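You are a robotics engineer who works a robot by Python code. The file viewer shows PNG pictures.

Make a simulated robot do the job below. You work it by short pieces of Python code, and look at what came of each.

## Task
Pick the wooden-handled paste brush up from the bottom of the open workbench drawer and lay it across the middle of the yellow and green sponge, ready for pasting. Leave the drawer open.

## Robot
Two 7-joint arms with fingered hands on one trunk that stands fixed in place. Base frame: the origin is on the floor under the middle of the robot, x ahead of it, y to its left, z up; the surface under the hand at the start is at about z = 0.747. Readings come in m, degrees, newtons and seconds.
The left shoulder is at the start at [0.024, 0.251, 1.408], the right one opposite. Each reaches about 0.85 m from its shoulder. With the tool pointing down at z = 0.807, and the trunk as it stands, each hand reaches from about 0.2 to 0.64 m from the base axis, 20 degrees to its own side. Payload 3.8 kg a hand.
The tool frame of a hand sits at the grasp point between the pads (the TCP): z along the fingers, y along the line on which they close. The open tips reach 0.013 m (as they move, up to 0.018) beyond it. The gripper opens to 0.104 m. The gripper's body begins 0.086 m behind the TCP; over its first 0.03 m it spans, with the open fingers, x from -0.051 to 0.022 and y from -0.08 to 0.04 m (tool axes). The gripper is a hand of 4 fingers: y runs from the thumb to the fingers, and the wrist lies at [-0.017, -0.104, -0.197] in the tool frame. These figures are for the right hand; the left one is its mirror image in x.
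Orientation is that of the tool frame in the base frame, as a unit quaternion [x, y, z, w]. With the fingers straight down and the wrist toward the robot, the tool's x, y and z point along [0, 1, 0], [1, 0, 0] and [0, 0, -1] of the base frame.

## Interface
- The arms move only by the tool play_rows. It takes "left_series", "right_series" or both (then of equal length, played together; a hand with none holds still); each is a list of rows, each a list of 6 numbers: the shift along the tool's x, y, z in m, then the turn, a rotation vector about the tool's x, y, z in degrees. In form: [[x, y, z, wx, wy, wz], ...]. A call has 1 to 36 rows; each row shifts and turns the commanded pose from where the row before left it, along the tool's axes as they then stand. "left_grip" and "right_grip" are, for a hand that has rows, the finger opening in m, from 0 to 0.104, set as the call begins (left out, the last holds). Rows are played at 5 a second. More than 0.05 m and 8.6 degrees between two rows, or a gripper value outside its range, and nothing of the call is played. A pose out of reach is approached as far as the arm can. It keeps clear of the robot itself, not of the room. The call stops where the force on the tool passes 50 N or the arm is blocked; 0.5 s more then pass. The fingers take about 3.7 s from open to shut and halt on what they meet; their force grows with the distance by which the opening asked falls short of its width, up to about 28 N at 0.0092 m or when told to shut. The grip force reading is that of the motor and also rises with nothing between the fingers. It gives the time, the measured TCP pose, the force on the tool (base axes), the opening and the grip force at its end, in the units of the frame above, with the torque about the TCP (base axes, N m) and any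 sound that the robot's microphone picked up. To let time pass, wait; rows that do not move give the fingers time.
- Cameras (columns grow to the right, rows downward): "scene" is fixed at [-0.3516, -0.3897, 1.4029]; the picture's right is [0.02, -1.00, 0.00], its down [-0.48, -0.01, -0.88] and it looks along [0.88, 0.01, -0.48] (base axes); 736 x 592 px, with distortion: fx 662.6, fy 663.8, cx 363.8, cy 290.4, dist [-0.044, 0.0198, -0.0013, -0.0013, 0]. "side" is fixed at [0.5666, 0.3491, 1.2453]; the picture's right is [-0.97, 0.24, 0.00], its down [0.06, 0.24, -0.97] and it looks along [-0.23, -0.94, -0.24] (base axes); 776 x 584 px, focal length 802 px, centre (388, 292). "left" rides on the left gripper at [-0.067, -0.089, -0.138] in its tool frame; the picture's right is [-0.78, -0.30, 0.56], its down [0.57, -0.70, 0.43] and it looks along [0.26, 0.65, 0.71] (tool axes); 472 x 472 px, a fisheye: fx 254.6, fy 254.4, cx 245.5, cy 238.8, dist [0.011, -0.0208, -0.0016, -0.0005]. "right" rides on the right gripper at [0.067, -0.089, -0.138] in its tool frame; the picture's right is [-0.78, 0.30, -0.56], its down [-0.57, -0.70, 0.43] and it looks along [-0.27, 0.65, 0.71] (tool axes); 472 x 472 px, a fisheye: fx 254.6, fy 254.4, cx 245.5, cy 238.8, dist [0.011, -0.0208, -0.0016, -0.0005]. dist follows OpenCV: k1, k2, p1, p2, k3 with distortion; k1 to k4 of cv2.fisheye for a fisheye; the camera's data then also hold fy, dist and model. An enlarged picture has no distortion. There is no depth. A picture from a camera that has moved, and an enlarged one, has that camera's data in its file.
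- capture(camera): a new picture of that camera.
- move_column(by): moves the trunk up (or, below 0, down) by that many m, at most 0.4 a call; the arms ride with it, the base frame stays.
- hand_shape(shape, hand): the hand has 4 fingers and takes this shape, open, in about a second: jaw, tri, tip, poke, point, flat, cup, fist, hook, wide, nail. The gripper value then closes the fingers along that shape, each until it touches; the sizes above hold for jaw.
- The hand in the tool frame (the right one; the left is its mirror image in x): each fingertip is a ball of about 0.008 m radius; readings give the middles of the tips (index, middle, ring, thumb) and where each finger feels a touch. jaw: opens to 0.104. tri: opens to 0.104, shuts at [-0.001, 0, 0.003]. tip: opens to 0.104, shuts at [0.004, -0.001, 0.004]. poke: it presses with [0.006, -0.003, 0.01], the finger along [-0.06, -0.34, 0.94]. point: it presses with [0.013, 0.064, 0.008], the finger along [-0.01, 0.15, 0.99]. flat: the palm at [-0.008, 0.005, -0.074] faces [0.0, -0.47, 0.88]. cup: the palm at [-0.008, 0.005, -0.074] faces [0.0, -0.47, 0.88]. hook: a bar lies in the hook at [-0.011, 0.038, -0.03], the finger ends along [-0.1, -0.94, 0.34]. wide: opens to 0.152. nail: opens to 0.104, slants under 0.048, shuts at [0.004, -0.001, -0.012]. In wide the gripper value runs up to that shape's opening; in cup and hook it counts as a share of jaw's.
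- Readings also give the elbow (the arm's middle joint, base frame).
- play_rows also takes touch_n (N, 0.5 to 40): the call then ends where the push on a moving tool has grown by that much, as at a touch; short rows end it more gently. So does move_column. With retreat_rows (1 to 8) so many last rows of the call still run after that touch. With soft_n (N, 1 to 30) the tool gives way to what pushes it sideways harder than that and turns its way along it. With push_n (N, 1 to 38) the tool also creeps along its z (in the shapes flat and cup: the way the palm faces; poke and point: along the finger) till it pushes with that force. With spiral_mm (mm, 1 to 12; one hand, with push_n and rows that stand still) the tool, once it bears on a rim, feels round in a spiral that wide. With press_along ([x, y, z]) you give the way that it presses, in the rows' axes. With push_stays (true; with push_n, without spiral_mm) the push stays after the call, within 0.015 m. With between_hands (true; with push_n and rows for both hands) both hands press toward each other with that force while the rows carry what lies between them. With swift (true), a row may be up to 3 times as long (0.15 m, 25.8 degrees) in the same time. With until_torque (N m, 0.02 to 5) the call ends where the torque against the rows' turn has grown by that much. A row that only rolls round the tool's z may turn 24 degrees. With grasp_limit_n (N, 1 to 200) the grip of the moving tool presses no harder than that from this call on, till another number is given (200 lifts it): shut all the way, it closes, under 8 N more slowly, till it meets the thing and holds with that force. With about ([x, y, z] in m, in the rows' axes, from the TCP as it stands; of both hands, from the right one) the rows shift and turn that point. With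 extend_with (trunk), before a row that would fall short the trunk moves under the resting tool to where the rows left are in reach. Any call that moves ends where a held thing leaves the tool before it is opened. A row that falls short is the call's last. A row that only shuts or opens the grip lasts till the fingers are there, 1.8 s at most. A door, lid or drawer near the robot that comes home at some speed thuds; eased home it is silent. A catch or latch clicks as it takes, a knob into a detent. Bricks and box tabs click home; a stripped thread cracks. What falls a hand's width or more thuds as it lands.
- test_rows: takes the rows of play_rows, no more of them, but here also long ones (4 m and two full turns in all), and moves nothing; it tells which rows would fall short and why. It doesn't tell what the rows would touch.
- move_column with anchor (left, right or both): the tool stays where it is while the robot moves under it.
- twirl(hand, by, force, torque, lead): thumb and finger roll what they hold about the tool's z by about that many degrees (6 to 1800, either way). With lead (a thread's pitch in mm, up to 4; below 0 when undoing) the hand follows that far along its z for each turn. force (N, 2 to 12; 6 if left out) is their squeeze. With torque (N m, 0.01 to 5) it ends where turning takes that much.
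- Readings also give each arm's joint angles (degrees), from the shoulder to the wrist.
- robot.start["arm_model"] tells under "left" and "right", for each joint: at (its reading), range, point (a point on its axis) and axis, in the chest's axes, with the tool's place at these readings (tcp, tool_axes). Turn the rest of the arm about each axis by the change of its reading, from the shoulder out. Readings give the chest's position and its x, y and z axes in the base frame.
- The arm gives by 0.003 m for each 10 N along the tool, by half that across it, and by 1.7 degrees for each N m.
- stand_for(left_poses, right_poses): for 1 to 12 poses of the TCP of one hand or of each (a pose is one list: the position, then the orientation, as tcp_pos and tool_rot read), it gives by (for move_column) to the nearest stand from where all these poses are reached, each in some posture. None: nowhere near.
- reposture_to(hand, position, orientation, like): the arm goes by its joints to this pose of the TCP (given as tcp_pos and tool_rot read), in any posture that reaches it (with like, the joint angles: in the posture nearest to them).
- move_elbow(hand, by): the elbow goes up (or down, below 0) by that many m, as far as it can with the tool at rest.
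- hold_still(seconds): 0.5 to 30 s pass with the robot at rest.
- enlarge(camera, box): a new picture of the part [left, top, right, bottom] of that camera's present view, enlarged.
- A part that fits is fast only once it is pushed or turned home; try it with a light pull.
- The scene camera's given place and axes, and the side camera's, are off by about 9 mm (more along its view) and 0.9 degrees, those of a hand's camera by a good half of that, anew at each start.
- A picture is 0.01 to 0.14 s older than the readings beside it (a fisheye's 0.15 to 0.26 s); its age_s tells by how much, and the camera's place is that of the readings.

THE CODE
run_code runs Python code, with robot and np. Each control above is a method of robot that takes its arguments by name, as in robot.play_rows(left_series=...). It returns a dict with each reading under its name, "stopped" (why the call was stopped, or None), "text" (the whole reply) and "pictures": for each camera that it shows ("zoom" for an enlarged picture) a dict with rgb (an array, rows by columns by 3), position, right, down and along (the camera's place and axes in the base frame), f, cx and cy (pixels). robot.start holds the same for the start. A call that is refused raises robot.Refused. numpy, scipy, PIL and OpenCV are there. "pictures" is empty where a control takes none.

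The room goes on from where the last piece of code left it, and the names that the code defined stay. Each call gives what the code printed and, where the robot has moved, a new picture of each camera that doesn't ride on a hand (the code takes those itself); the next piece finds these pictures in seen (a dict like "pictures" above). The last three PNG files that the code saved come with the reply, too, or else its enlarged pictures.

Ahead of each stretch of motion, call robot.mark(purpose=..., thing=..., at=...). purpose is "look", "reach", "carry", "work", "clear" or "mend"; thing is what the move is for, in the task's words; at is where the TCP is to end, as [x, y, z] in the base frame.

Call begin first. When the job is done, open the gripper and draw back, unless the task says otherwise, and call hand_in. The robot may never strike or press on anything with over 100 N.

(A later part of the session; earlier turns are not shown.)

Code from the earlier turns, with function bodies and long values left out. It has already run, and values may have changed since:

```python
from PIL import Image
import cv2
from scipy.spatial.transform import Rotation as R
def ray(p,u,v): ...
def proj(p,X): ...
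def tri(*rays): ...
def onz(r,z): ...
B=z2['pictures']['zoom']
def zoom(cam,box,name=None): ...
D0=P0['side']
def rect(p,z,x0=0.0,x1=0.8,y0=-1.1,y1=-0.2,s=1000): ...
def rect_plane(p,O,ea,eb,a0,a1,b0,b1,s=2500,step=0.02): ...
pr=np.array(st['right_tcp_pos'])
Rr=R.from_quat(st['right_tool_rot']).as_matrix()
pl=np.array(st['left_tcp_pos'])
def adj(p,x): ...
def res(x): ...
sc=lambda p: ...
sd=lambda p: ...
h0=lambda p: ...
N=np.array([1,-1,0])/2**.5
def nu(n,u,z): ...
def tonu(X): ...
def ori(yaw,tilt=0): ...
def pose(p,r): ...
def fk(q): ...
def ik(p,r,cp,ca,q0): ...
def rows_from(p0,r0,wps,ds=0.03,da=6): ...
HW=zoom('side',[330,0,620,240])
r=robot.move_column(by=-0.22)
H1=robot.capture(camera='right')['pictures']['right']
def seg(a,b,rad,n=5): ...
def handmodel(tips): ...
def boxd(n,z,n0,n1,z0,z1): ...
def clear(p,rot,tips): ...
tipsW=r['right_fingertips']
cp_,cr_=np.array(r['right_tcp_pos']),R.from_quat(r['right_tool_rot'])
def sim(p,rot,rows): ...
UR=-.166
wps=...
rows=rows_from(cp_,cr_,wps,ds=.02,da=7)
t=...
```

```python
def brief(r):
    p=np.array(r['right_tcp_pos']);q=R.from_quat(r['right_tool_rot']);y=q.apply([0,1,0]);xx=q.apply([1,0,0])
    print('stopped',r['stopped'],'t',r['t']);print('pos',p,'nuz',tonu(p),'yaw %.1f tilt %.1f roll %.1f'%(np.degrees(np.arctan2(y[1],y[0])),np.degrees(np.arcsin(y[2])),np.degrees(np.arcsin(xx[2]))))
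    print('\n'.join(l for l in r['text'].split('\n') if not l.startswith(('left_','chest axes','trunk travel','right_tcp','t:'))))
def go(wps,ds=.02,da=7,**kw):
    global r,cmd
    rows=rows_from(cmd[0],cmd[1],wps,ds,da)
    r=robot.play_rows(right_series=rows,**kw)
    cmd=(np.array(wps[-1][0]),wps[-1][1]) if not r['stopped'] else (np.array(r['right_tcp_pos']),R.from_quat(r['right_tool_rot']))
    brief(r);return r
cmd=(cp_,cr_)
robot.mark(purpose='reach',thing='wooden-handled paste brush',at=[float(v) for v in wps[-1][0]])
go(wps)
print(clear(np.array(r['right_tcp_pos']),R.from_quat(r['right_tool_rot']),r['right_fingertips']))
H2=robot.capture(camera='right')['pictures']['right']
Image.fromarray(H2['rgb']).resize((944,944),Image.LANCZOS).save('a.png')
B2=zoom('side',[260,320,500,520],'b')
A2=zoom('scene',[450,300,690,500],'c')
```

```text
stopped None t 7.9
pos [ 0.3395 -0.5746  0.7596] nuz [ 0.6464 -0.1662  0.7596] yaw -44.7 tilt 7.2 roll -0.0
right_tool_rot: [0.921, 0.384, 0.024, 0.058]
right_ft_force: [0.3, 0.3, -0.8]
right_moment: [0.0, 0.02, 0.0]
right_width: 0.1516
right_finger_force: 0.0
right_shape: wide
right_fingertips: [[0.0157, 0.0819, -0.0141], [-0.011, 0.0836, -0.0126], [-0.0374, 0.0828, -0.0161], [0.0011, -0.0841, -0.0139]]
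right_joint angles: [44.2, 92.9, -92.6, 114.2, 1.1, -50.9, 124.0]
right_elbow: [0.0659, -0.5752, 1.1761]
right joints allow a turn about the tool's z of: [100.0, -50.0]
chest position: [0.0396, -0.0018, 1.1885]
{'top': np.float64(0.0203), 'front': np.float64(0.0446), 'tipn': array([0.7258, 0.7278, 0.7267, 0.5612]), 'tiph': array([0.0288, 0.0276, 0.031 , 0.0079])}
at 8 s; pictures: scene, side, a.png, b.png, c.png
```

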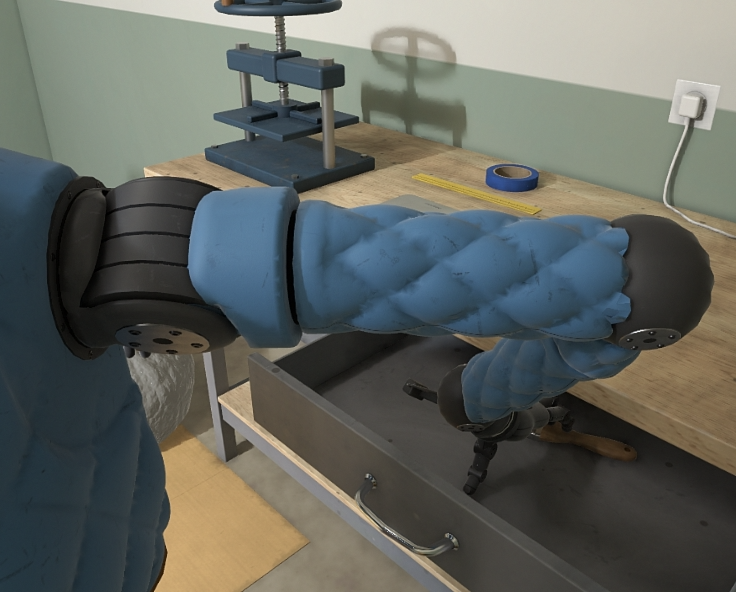

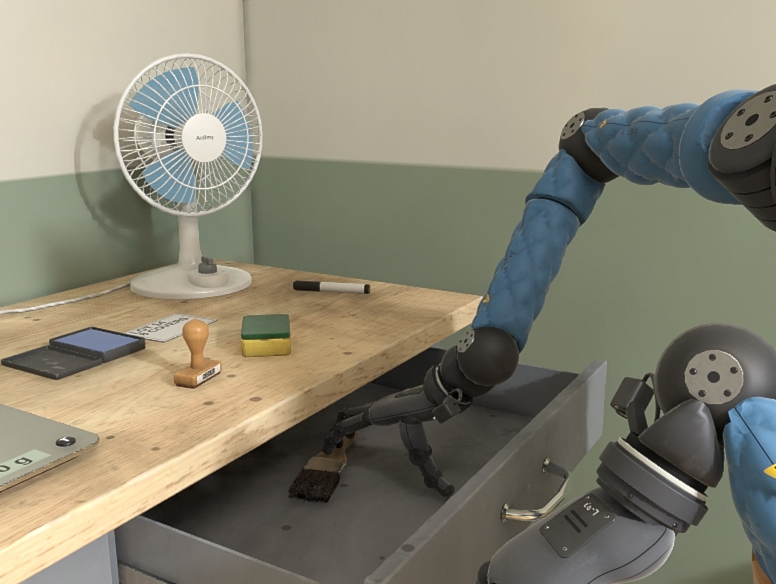

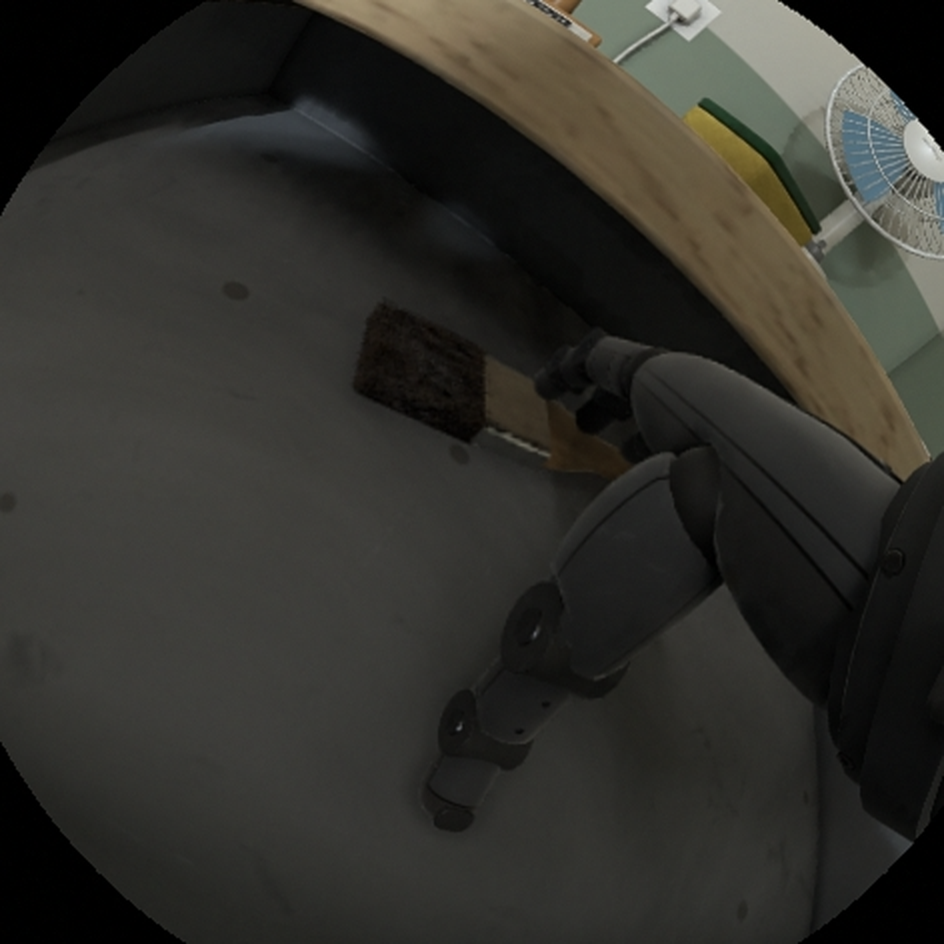

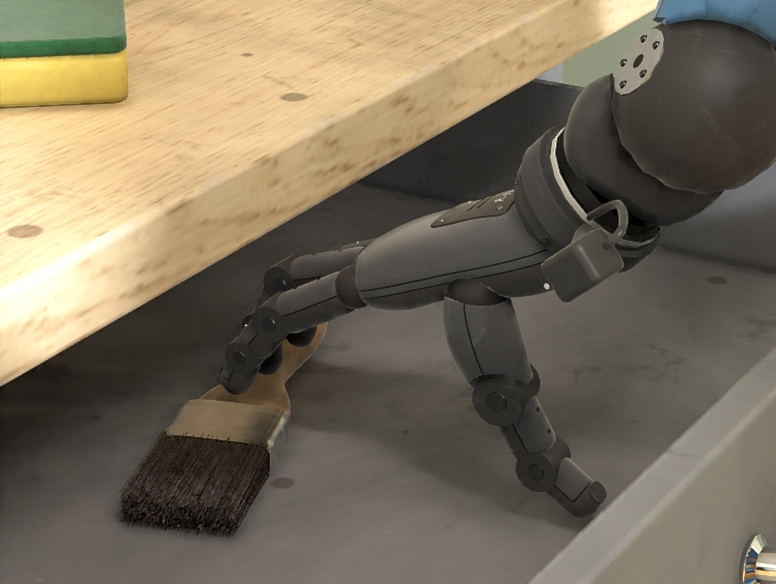

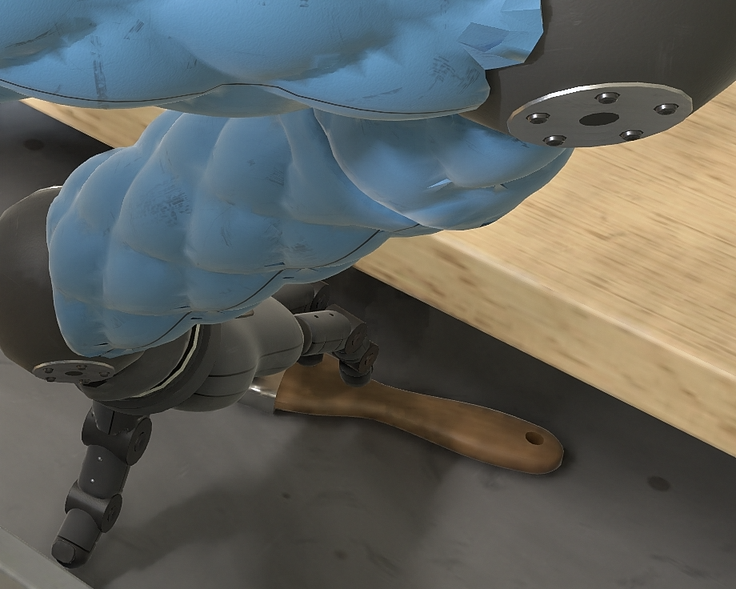

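```python
pc=np.array(r['right_tcp_pos']);qc=R.from_quat(r['right_tool_rot'])
def gam(im,g=.55): return (255*(im/255.)**g).astype(np.uint8)
def ov(p,cal,name):
    im=gam(p['rgb'],.7).copy();q=cal(p)
    pc=np.array(r['right_tcp_pos']);qc=R.from_quat(r['right_tool_rot'])
    for t in r['right_fingertips']:
        X=pc+qc.apply(t);u,v=proj(q,X)[0]
        cv2.circle(im,(int(round(u)),int(round(v))),int(q['f']*.008/((X-q['position'])@q['along'])),(255,0,0),1)
    Image.fromarray(im).save(name+'.png')
B3=zoom('side',[280,380,470,520]);ov(B3,sd,'a')
ov(A2,sc,'b')
H3=zoom('right',[110,0,330,200])
Image.fromarray(gam(H3['rgb'])).resize((944,944),Image.LANCZOS).save('c.png')
print(tri(ray(sd(D0),286,527),ray(H2,235/2,290/2)),tri(ray(sd(B),456,415),ray(H2,459/2,454/2)))
for uv in[(450,85),(600,195),(740,330)]:
    o,d=ray(H2,uv[0]/2,uv[1]/2);t=(.7055-o@N)/(d@N);print(tonu(o+t*d))
```

```text
(array([ 0.4797, -0.5071,  0.7471]), [0.0026, 0.0026]) (array([ 0.3948, -0.5885,  0.7494]), [0.0032, 0.0032])
[ 0.7055 -0.0509  0.8627]
[ 0.7055 -0.1101  0.8637]
[ 0.7055 -0.1756  0.8649]
at 8 s; pictures: a.png, b.png, c.png
```

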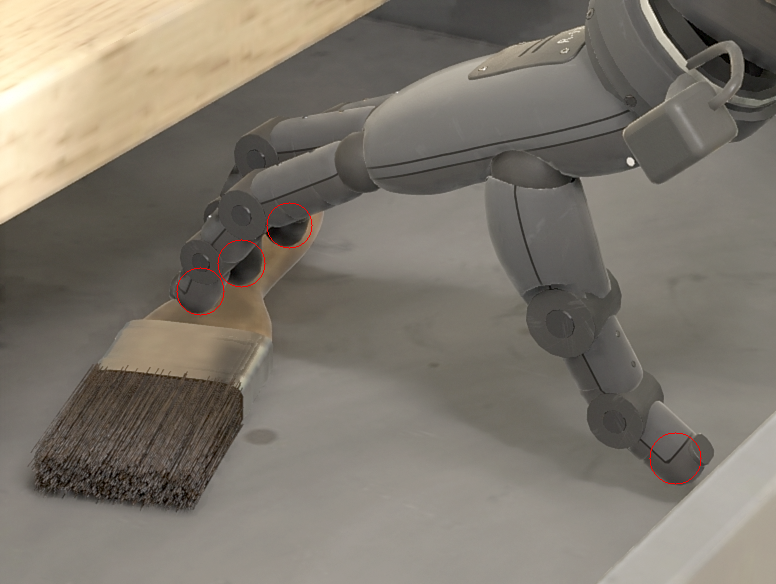

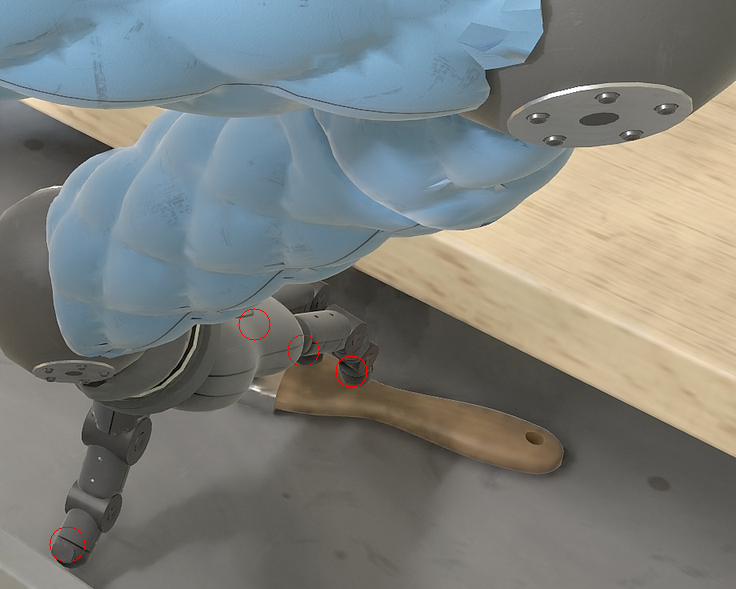

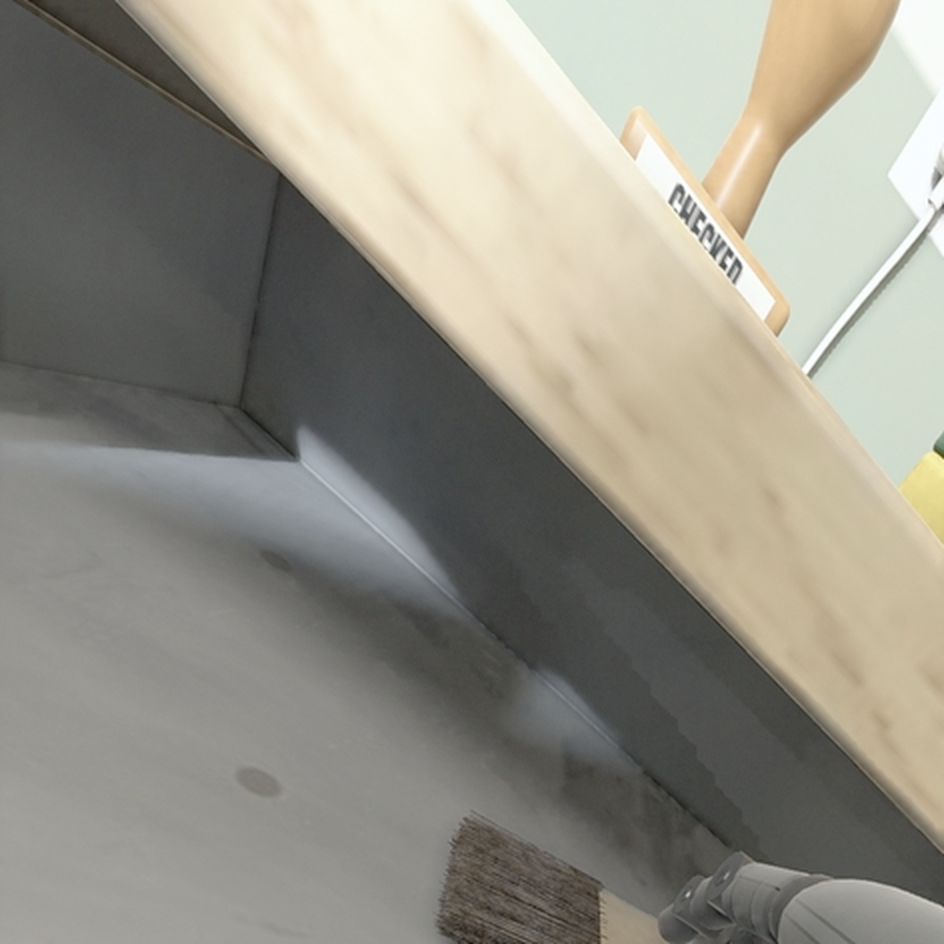

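```python
cmd=(pc,qc)
wps=[(nu(.66,UR,.7548),ori(-45,7)),(nu(.679,UR,.7533),ori(-45,6.8)),(nu(.6855,UR,.7512),ori(-45,5.5)),(nu(.689,UR,.748),ori(-45,3)),(nu(.689,UR,.7445),ori(-45,0))]
robot.mark(purpose='reach',thing='wooden-handled paste brush',at=[float(v) for v in wps[-1][0]])
go(wps,ds=.005,da=1.6,touch_n=4)
print(clear(np.array(r['right_tcp_pos']),R.from_quat(r['right_tool_rot']),r['right_fingertips']))
B3=zoom('side',[250,370,450,520]);ov(B3,sd,'a')
A2=zoom('scene',[470,340,670,500]);ov(A2,sc,'b')
H3=zoom('right',[190,130,390,330])
Image.fromarray(gam(H3['rgb'],.7)).resize((944,944),Image.LANCZOS).save('c.png')
```

```text
stopped None t 11.6
pos [ 0.3673 -0.6036  0.7447] nuz [ 0.6865 -0.1671  0.7447] yaw -45.2 tilt 0.3 roll 0.1
right_tool_rot: [0.924, 0.381, 0.002, 0.002]
right_ft_force: [0.7, 0.3, 0.8]
right_moment: [0.0, -0.02, -0.01]
right_width: 0.1516
right_finger_force: 0.1
right_shape: wide
right_fingertips: [[0.0157, 0.0819, -0.0141], [-0.011, 0.0836, -0.0126], [-0.0374, 0.0828, -0.0161], [0.0011, -0.0841, -0.0139]]
right_joint angles: [46.7, 89.5, -88.6, 101.4, 19.9, -39.8, 107.0]
right_elbow: [0.0766, -0.5697, 1.1638]
right joints allow a turn about the tool's z of: [140.0, -30.0]
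chest position: [0.0398, -0.0019, 1.1885]
{'top': np.float64(0.0062), 'front': np.float64(0.096), 'tipn': array([0.7684, 0.77  , 0.7691, 0.6024]), 'tiph': array([0.0043, 0.0027, 0.0062, 0.0032])}
at 12 s; pictures: scene, side, a.png, b.png, c.png
```

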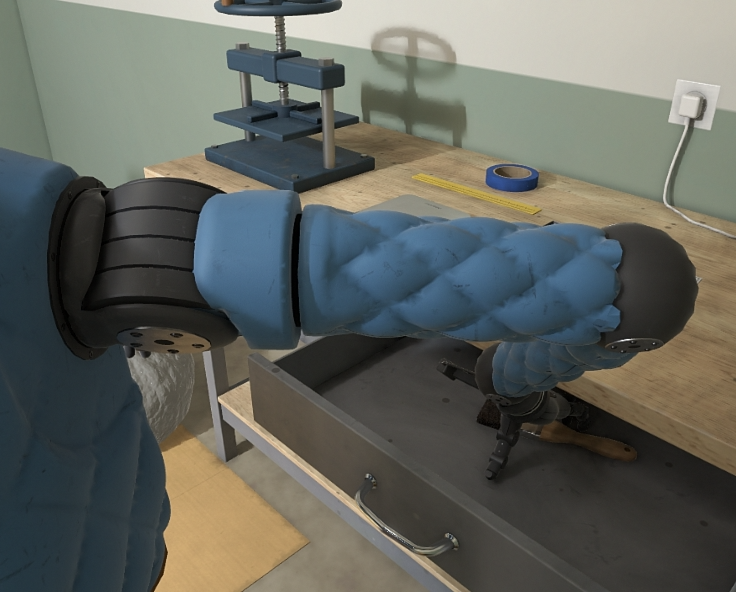

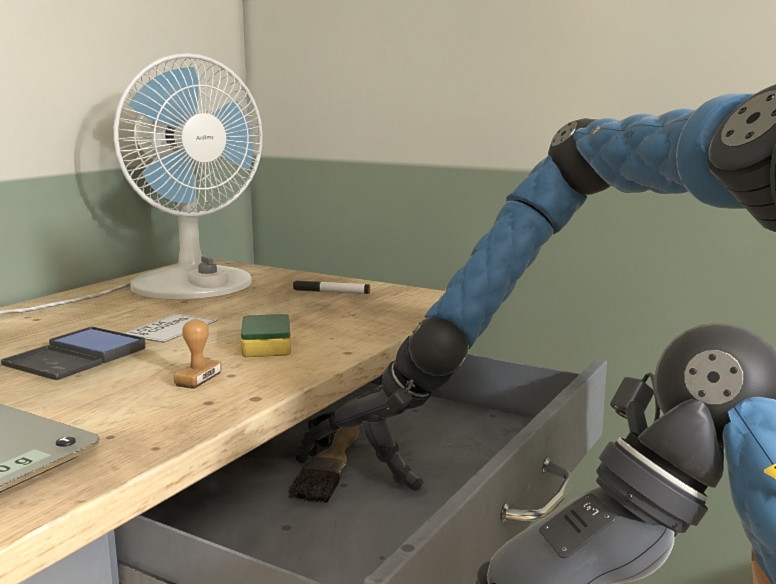

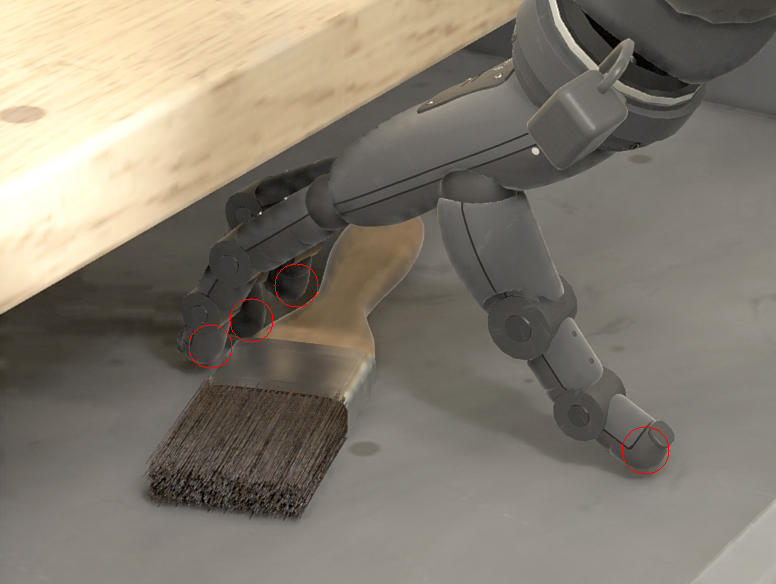

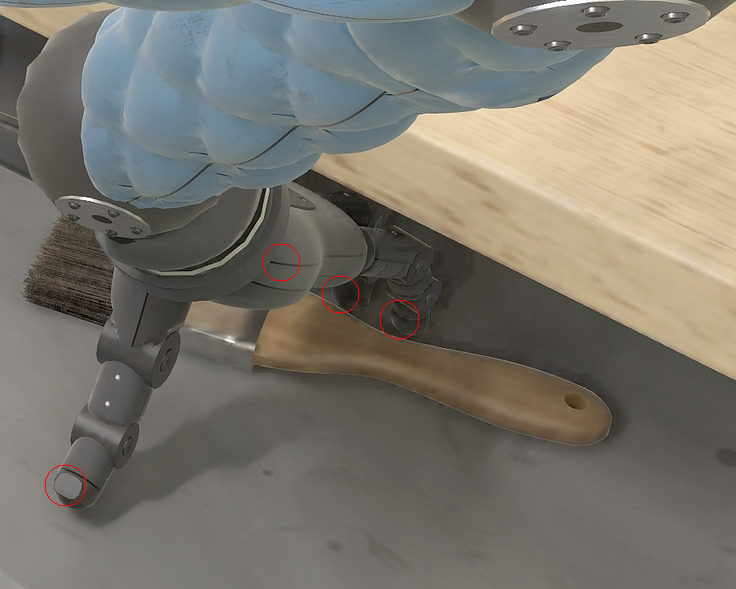

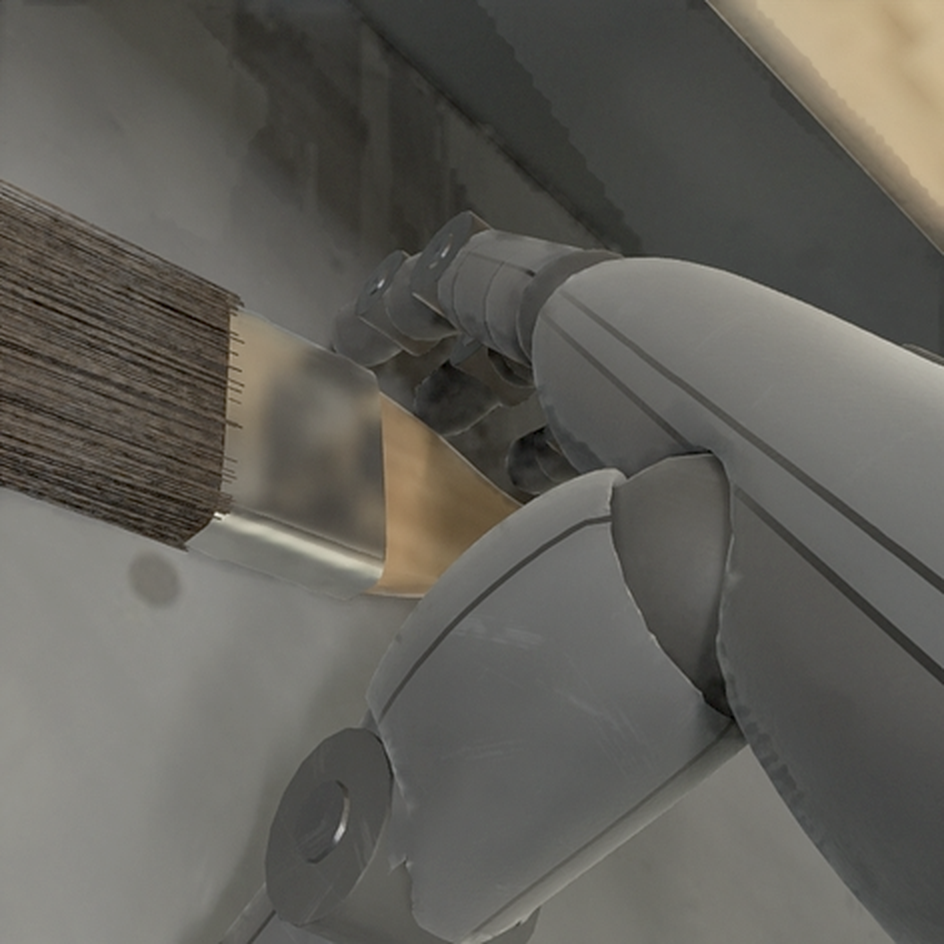

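```python
wps=[(nu(.681,UR,.7448),ori(-45,0),.004),(nu(.604,UR,.745),ori(-45,0),.009),(nu(.596,UR,.745),ori(-45,0),.004)]
print(clear(wps[-1][0],wps[-1][1],tipsW))
robot.mark(purpose='work',thing='wooden-handled paste brush',at=[float(v) for v in wps[-1][0]])
go(wps)
print(clear(np.array(r['right_tcp_pos']),R.from_quat(r['right_tool_rot']),r['right_fingertips']))
B3=zoom('side',[320,400,520,550]);ov(B3,sd,'a')
A2=zoom('scene',[420,380,620,540]);ov(A2,sc,'b')
H3=zoom('right',[120,110,400,390])
Image.fromarray(gam(H3['rgb'],.7)).resize((944,944),Image.LANCZOS).save('c.png')
```

```text
{'top': np.float64(0.0606), 'front': np.float64(0.0207), 'tipn': array([0.6779, 0.6796, 0.6788, 0.5119]), 'tiph': array([0.0041, 0.0026, 0.0061, 0.0039])}
stopped None t 15.0
pos [ 0.3027 -0.5382  0.7462] nuz [ 0.5946 -0.1665  0.7462] yaw -45.2 tilt 0.4 roll 0.1
right_tool_rot: [0.924, 0.381, 0.002, 0.003]
right_ft_force: [-0.2, -0.9, 0.1]
right_moment: [-0.02, 0.03, 0.02]
right_width: 0.1517
right_finger_force: 0.0
right_shape: wide
right_fingertips: [[0.0145, 0.0832, -0.0148], [-0.011, 0.0836, -0.0126], [-0.0368, 0.0847, -0.0176], [0.0011, -0.0841, -0.0139]]
right_joint angles: [41.5, 93.9, -92.7, 119.3, 5.3, -51.1, 123.2]
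right_elbow: [0.0601, -0.5744, 1.1807]
right joints allow a turn about the tool's z of: [100.0, -50.0]
chest position: [0.0396, -0.0018, 1.1885]
{'top': np.float64(0.0591), 'front': np.float64(0.02), 'tipn': array([0.6777, 0.6781, 0.6791, 0.5104]), 'tiph': array([0.0066, 0.0044, 0.0093, 0.0045])}
at 15 s; pictures: scene, side, a.png, b.png, c.png
```

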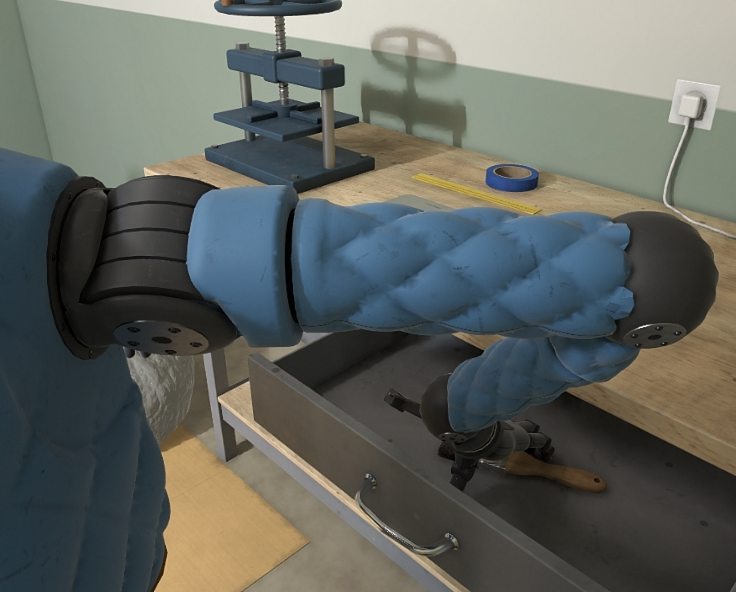

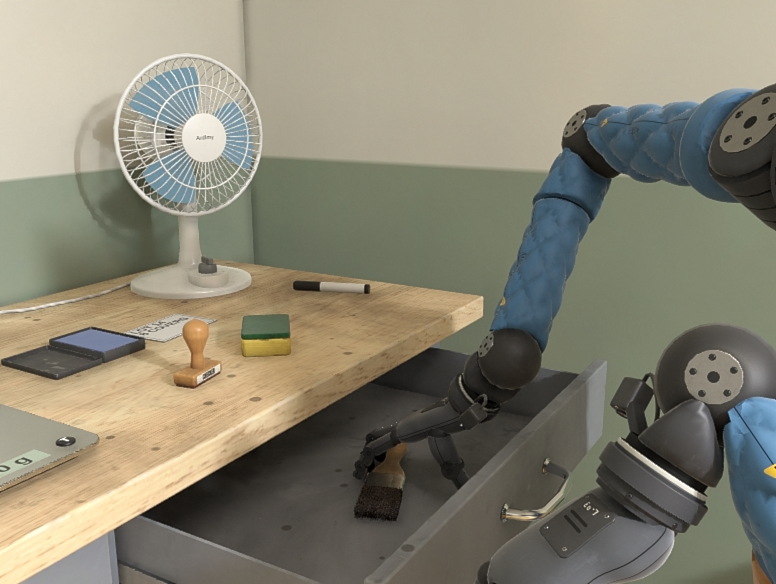

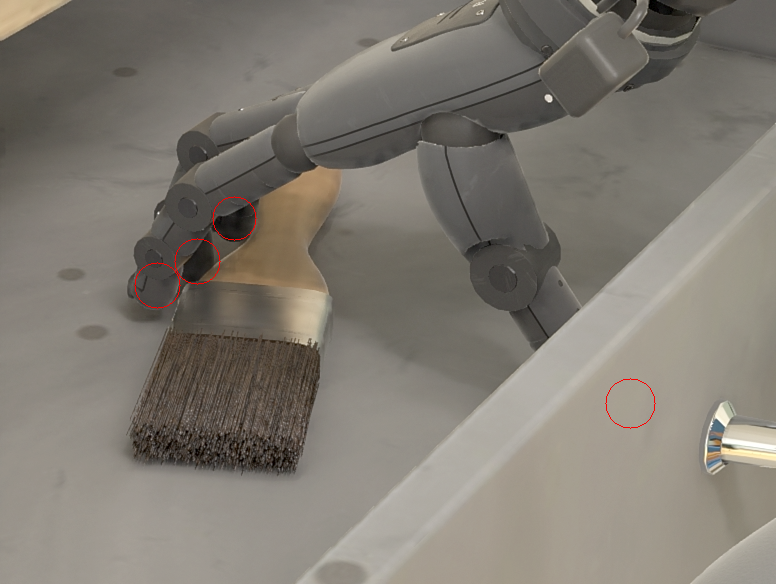

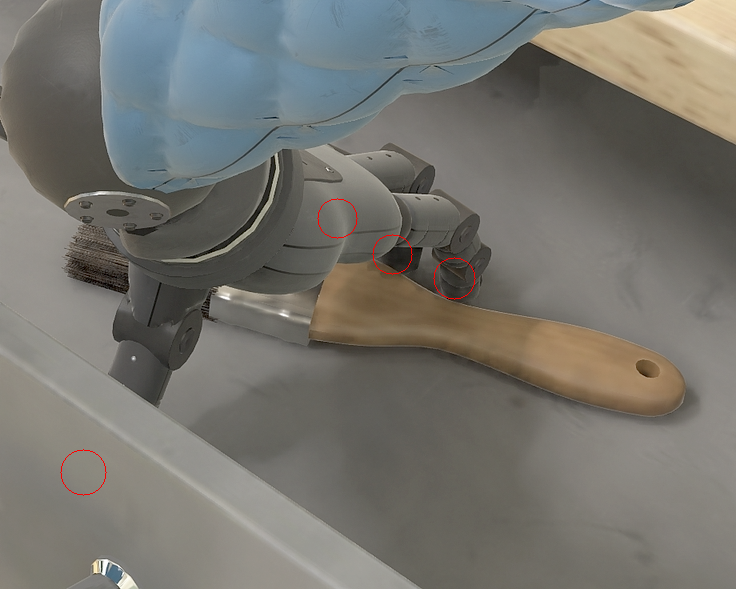

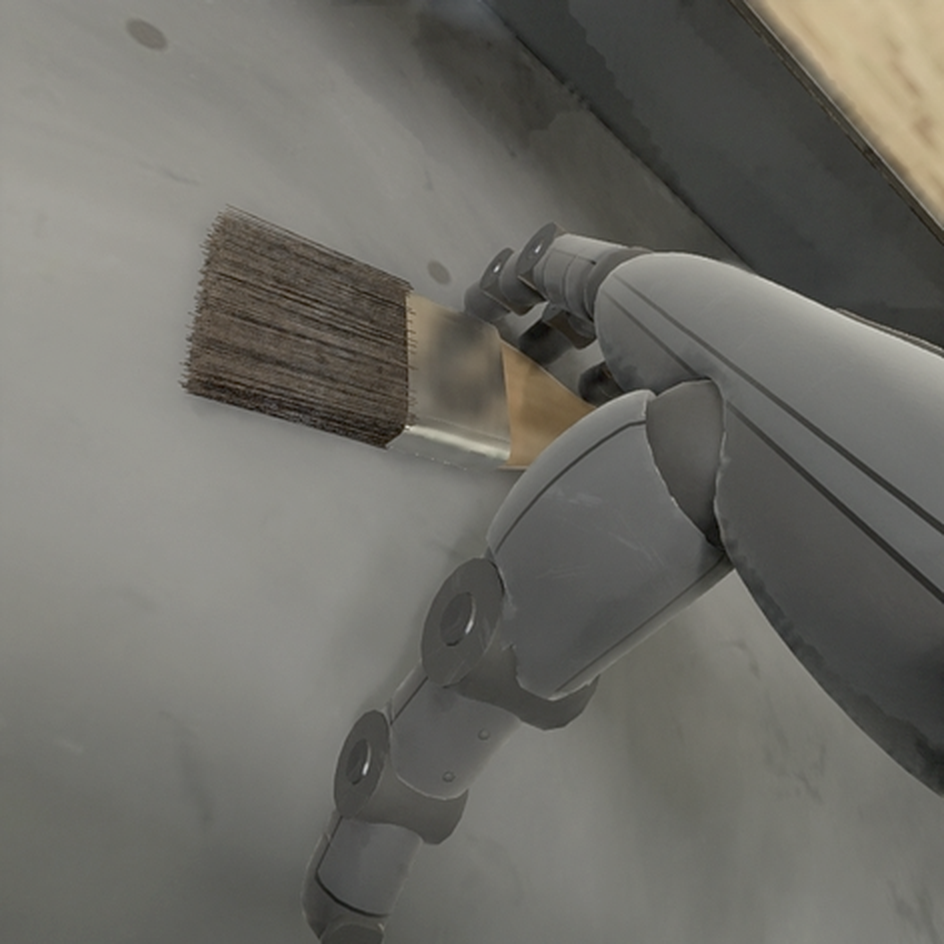

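```python
hole=onz(ray(sc(A2),647,368),.761);print('hole',hole,tonu(hole))
c=[onz(ray(sd(B3),*uv),.7625) for uv in[(184,282),(327,291),(320,344),(170,332)]]
for X in c: print(X,tonu(X))
FC=np.mean(c,0);print(FC,tonu(FC))
print(tri(ray(sc(A2),319,293),ray(sd(B3),327,291)),tri(ray(sc(A2),214,288),ray(sd(B3),320,344)))
d=FC-hole;print(np.degrees(np.arctan2(d[1],d[0])),np.linalg.norm(d))
Image.fromarray(np.vstack([rect(sc(A2),.762,.26,.42,-.74,-.48,3000),rect(sd(B3),.762,.26,.42,-.74,-.48,3000)])).save('c.png')
```

```text
hole [ 0.2947 -0.6843  0.761 ] [ 0.6922 -0.2755  0.761 ]
[ 0.3626 -0.585   0.7625] [ 0.6701 -0.1572  0.7625]
[ 0.3178 -0.5673  0.7625] [ 0.6259 -0.1764  0.7625]
[ 0.3295 -0.5325  0.7625] [ 0.6095 -0.1435  0.7625]
[ 0.3746 -0.5519  0.7625] [ 0.6552 -0.1254  0.7625]
[ 0.3461 -0.5592  0.7625] [ 0.6402 -0.1506  0.7625]
(array([ 0.3202, -0.5687,  0.7658]), [0.0042, 0.0042]) (array([ 0.3298, -0.5333,  0.7627]), [0.0007, 0.0007])
67.63355219604526 0.13534066722231233
at 15 s; pictures: c.png
```

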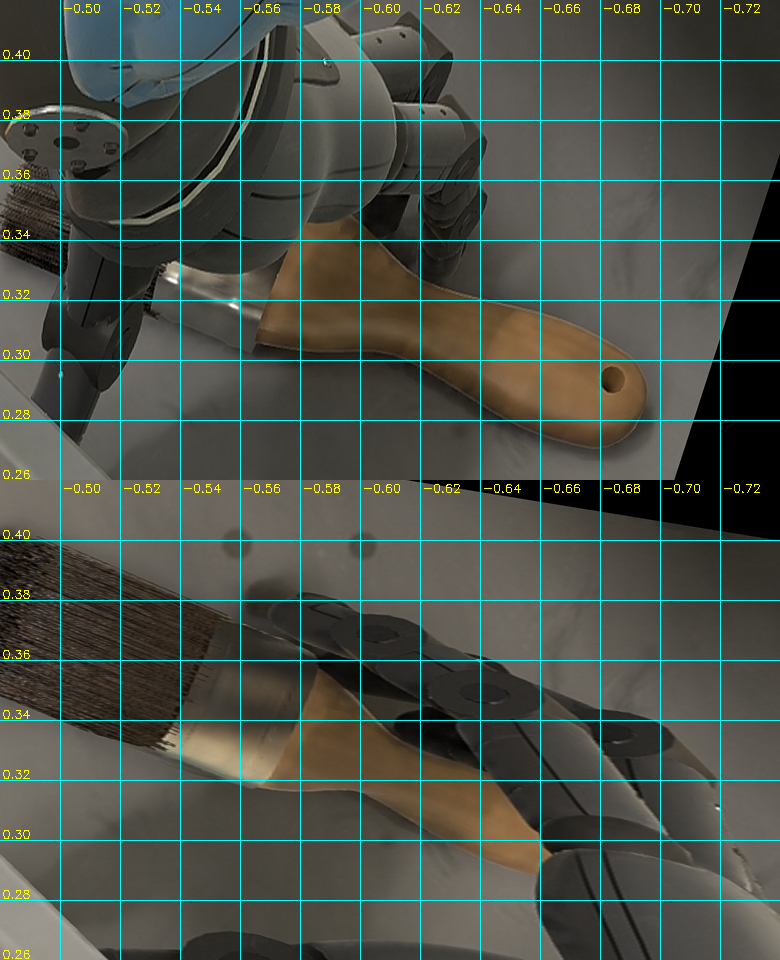

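```python
G=np.array([FC[0],FC[1],.7685]);YG=-22
p0=cmd[0]
mid=p0+(G-p0)*.5;mid[2]=.761
wps=[(mid,ori(-34)),(G,ori(YG))]
rows=rows_from(cmd[0],cmd[1],wps,.0065,3)
for p,q in sim(cmd[0],cmd[1],rows): print(tonu(p),clear(p,q,tipsW))
robot.mark(purpose='reach',thing='wooden-handled paste brush',at=[float(v) for v in G])
go(wps,ds=.0065,da=3,right_grip=0.07)
print(clear(np.array(r['right_tcp_pos']),R.from_quat(r['right_tool_rot']),r['right_fingertips']))
B3=zoom('side',[310,400,480,530]);ov(B3,sd,'a')
A2=zoom('scene',[420,380,620,540]);ov(A2,sc,'b')
H3=zoom('right',[120,130,400,410])
Image.fromarray(gam(H3['rgb'],.7)).resize((944,944),Image.LANCZOS).save('c.png')
```

```text
[ 0.6004 -0.1645  0.7482] {'top': np.float64(0.0549), 'front': np.float64(0.0243), 'tipn': array([0.6817, 0.6844, 0.6846, 0.5163]), 'tiph': array([0.0073, 0.0058, 0.0093, 0.0071])}
[ 0.6048 -0.1629  0.7514] {'top': np.float64(0.049), 'front': np.float64(0.028), 'tipn': array([0.6853, 0.689 , 0.6903, 0.5209]), 'tiph': array([0.0105, 0.009 , 0.0125, 0.0103])}
[ 0.6092 -0.1614  0.7546] {'top': np.float64(0.0431), 'front': np.float64(0.0318), 'tipn': array([0.6888, 0.6936, 0.6958, 0.5256]), 'tiph': array([0.0137, 0.0122, 0.0157, 0.0135])}
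[ 0.6137 -0.1599  0.7578] {'top': np.float64(0.0375), 'front': np.float64(0.0357), 'tipn': array([0.6922, 0.698 , 0.7012, 0.5304]), 'tiph': array([0.0169, 0.0154, 0.0189, 0.0167])}
[ 0.6181 -0.1583  0.761 ] {'top': np.float64(0.0321), 'front': np.float64(0.0397), 'tipn': array([0.6955, 0.7022, 0.7065, 0.5353]), 'tiph': array([0.0201, 0.0186, 0.0221, 0.0199])}
[ 0.6236 -0.1564  0.7629] {'top': np.float64(0.0264), 'front': np.float64(0.043), 'tipn': array([0.6993, 0.7074, 0.713 , 0.5417]), 'tiph': array([0.022 , 0.0205, 0.024 , 0.0218])}
[ 0.6291 -0.1545  0.7648] {'top': np.float64(0.0212), 'front': np.float64(0.0464), 'tipn': array([0.7028, 0.7123, 0.7192, 0.5484]), 'tiph': array([0.0239, 0.0223, 0.0259, 0.0237])}
[ 0.6346 -0.1525  0.7666] {'top': np.float64(0.016), 'front': np.float64(0.0501), 'tipn': array([0.7062, 0.717 , 0.7252, 0.5552]), 'tiph': array([0.0257, 0.0242, 0.0277, 0.0255])}
[ 0.6402 -0.1506  0.7685] {'top': np.float64(0.0106), 'front': np.float64(0.054), 'tipn': array([0.7094, 0.7214, 0.731 , 0.5623]), 'tiph': array([0.0276, 0.0261, 0.0296, 0.0274])}
stopped None t 17.4
pos [ 0.3449 -0.5583  0.7687] nuz [ 0.6387 -0.1509  0.7687] yaw -22.2 tilt -0.0 roll 0.2
right_tool_rot: [0.83, 0.558, 0.001, -0.001]
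right_ft_force: [-0.1, -0.3, 0.9]
right_moment: [-0.02, 0.0, 0.01]
right_width: 0.0694
right_finger_force: 0.1
right_shape: wide
right_fingertips: [[0.0108, 0.0412, 0.0046], [-0.0108, 0.0419, 0.0031], [-0.0334, 0.0433, 0.0006], [0.0002, -0.0432, 0.0036]]
right_joint angles: [41.5, 97.3, -86.5, 110.9, 9.3, -27.0, 99.4]
right_elbow: [0.052, -0.5747, 1.1989]
right joints allow a turn about the tool's z of: [130.0, -340.0]
chest position: [0.0397, -0.0018, 1.1885]
{'top': np.float64(0.0141), 'front': np.float64(0.0536), 'tipn': array([0.6724, 0.6815, 0.6915, 0.5988]), 'tiph': array([0.0091, 0.0105, 0.013 , 0.0101])}
at 17 s; pictures: scene, side, a.png, b.png, c.png
```

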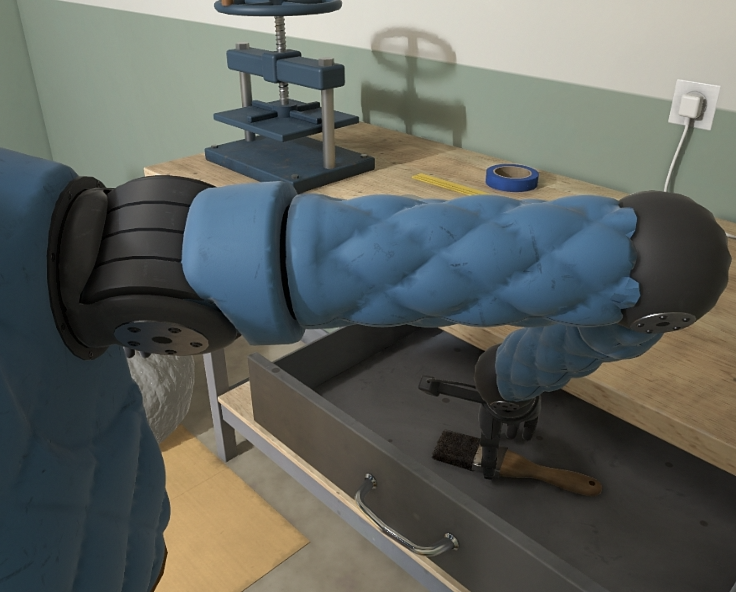

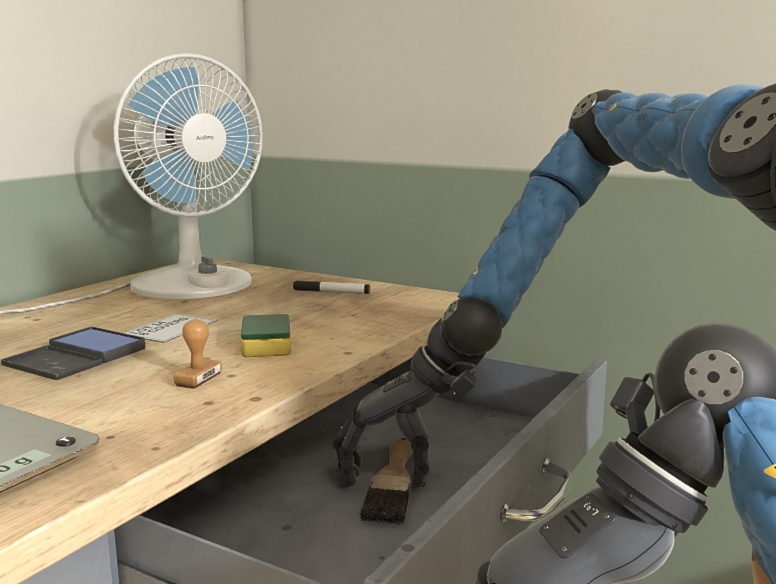

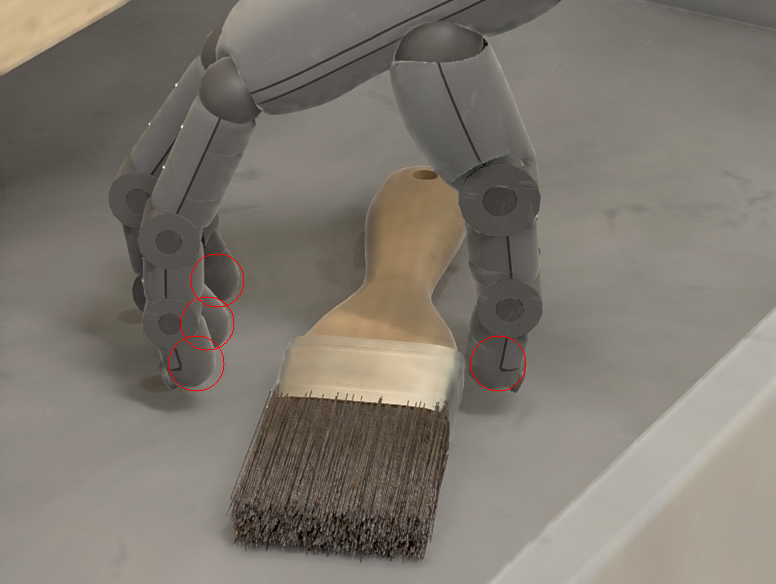

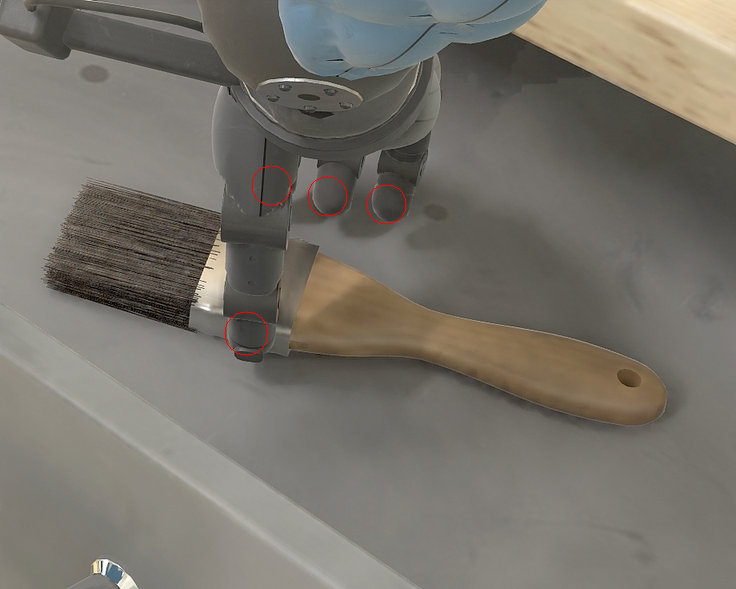

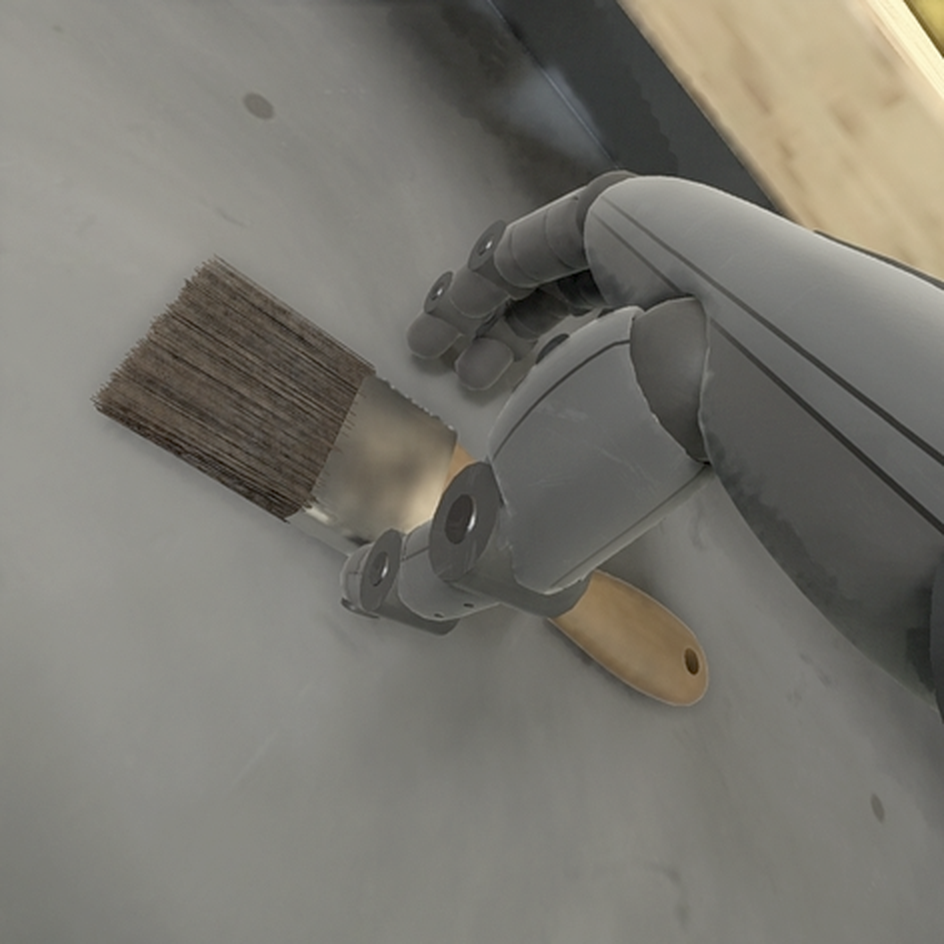

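```python
hole=onz(ray(sc(A2),629,378),.761);print('hole',hole,tri(ray(sc(A2),629,378),ray(sd(B3),424,175)))
c=[onz(ray(sd(B3),*uv),.7625) for uv in[(294,336),(457,346),(445,408),(275,393)]]
c2=[onz(ray(sc(A2),*uv),.7625) for uv in[(319,245),(295,319),(193,298),(228,217)]]
FC1=np.mean(c,0);FC2=np.mean(c2,0);print(FC1,FC2)
FC=(FC1+FC2)/2;d=FC-hole;print(np.degrees(np.arctan2(d[1],d[0])),np.linalg.norm(d))
pc=np.array(r['right_tcp_pos']);qc=R.from_quat(r['right_tool_rot']);print(qc.inv().apply(FC-pc))
```

```text
hole [ 0.2897 -0.6765  0.761 ] (array([ 0.2902, -0.6767,  0.7607]), [0.0002, 0.0002])
[ 0.3403 -0.5513  0.7625] [ 0.3415 -0.5521  0.7625]
67.68105092338938 0.13486489598512982
[ 0.0046 -0.0062  0.0062]
at 17 s; pictures: none, as the robot has not moved
```

```python
G=np.array([FC[0]+.0012,FC[1]-.0008,.7603])
robot.mark(purpose='reach',thing='wooden-handled paste brush',at=[float(v) for v in G])
go([(G,ori(-22.2))],ds=.004,touch_n=4)
print(clear(np.array(r['right_tcp_pos']),R.from_quat(r['right_tool_rot']),r['right_fingertips']))
if r['right_tcp_pos'][2]<.762:
    r=robot.play_rows(right_series=[[0]*6]*5,right_grip=0.0,grasp_limit_n=12);brief(r)
    print(clear(np.array(r['right_tcp_pos']),R.from_quat(r['right_tool_rot']),r['right_fingertips']))
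B3=zoom('side',[310,400,480,530]);ov(B3,sd,'a')
A2=zoom('scene',[420,380,620,540]);ov(A2,sc,'b')
H3=zoom('right',[120,130,400,410])
Image.fromarray(gam(H3['rgb'],.7)).resize((944,944),Image.LANCZOS).save('c.png')
```

```text
stopped None t 18.4
pos [ 0.3396 -0.5511  0.7599] nuz [ 0.6298 -0.1496  0.7599] yaw -22.3 tilt -0.1 roll 0.3
right_tool_rot: [0.83, 0.557, 0.002, -0.002]
right_ft_force: [-0.4, -0.6, 0.3]
right_moment: [0.01, -0.04, -0.01]
right_width: 0.0695
right_finger_force: 0.1
right_shape: wide
right_fingertips: [[0.0108, 0.0427, 0.0035], [-0.0108, 0.0419, 0.0031], [-0.0334, 0.0433, 0.0006], [0.0002, -0.0432, 0.0036]]
right_joint angles: [41.5, 96.4, -88.1, 111.3, 5.3, -28.0, 103.1]
right_elbow: [0.0558, -0.571, 1.1949]
right joints allow a turn about the tool's z of: [130.0, -330.0]
chest position: [0.0397, -0.0019, 1.1885]
{'top': np.float64(0.0258), 'front': np.float64(0.0416), 'tipn': array([0.665 , 0.6726, 0.6827, 0.5899]), 'tiph': array([0.0014, 0.0017, 0.0041, 0.0013])}
stopped None t 20.6
pos [ 0.3396 -0.5513  0.76  ] nuz [ 0.63   -0.1497  0.76  ] yaw -22.3 tilt -0.1 roll 0.2
right_tool_rot: [0.83, 0.557, 0.001, -0.002]
right_ft_force: [-0.4, 1.0, 0.4]
right_mean force: [-0.18, 0.16, 0.16]
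right_moment: [-0.03, 0.01, 0.03]
right_width: 0.0442
right_finger_force: 11.6
right_shape: wide
right_fingertips: [[0.0086, 0.0294, 0.004], [-0.0113, 0.0315, 0.0036], [-0.0321, 0.026, 0.0018], [-0.0002, -0.0326, 0.0024]]
right_touch: [[0.0086, 0.0239, 0.0041], [-0.0108, 0.0237, 0.004], [-0.0301, 0.02, 0.0021], [0.0002, -0.0271, 0.0028]]
right_joint angles: [41.5, 96.4, -88.1, 111.3, 5.4, -28.0, 103.0]
right_elbow: [0.0558, -0.571, 1.1949]
right joints allow a turn about the tool's z of: [130.0, -330.0]
chest position: [0.0397, -0.0019, 1.1885]
{'top': np.float64(0.0256), 'front': np.float64(0.0418), 'tipn': array([0.6537, 0.6634, 0.6663, 0.6   ]), 'tiph': array([0.001 , 0.0013, 0.003 , 0.0027])}
at 21 s; pictures: scene, side, a.png, b.png, c.png
```

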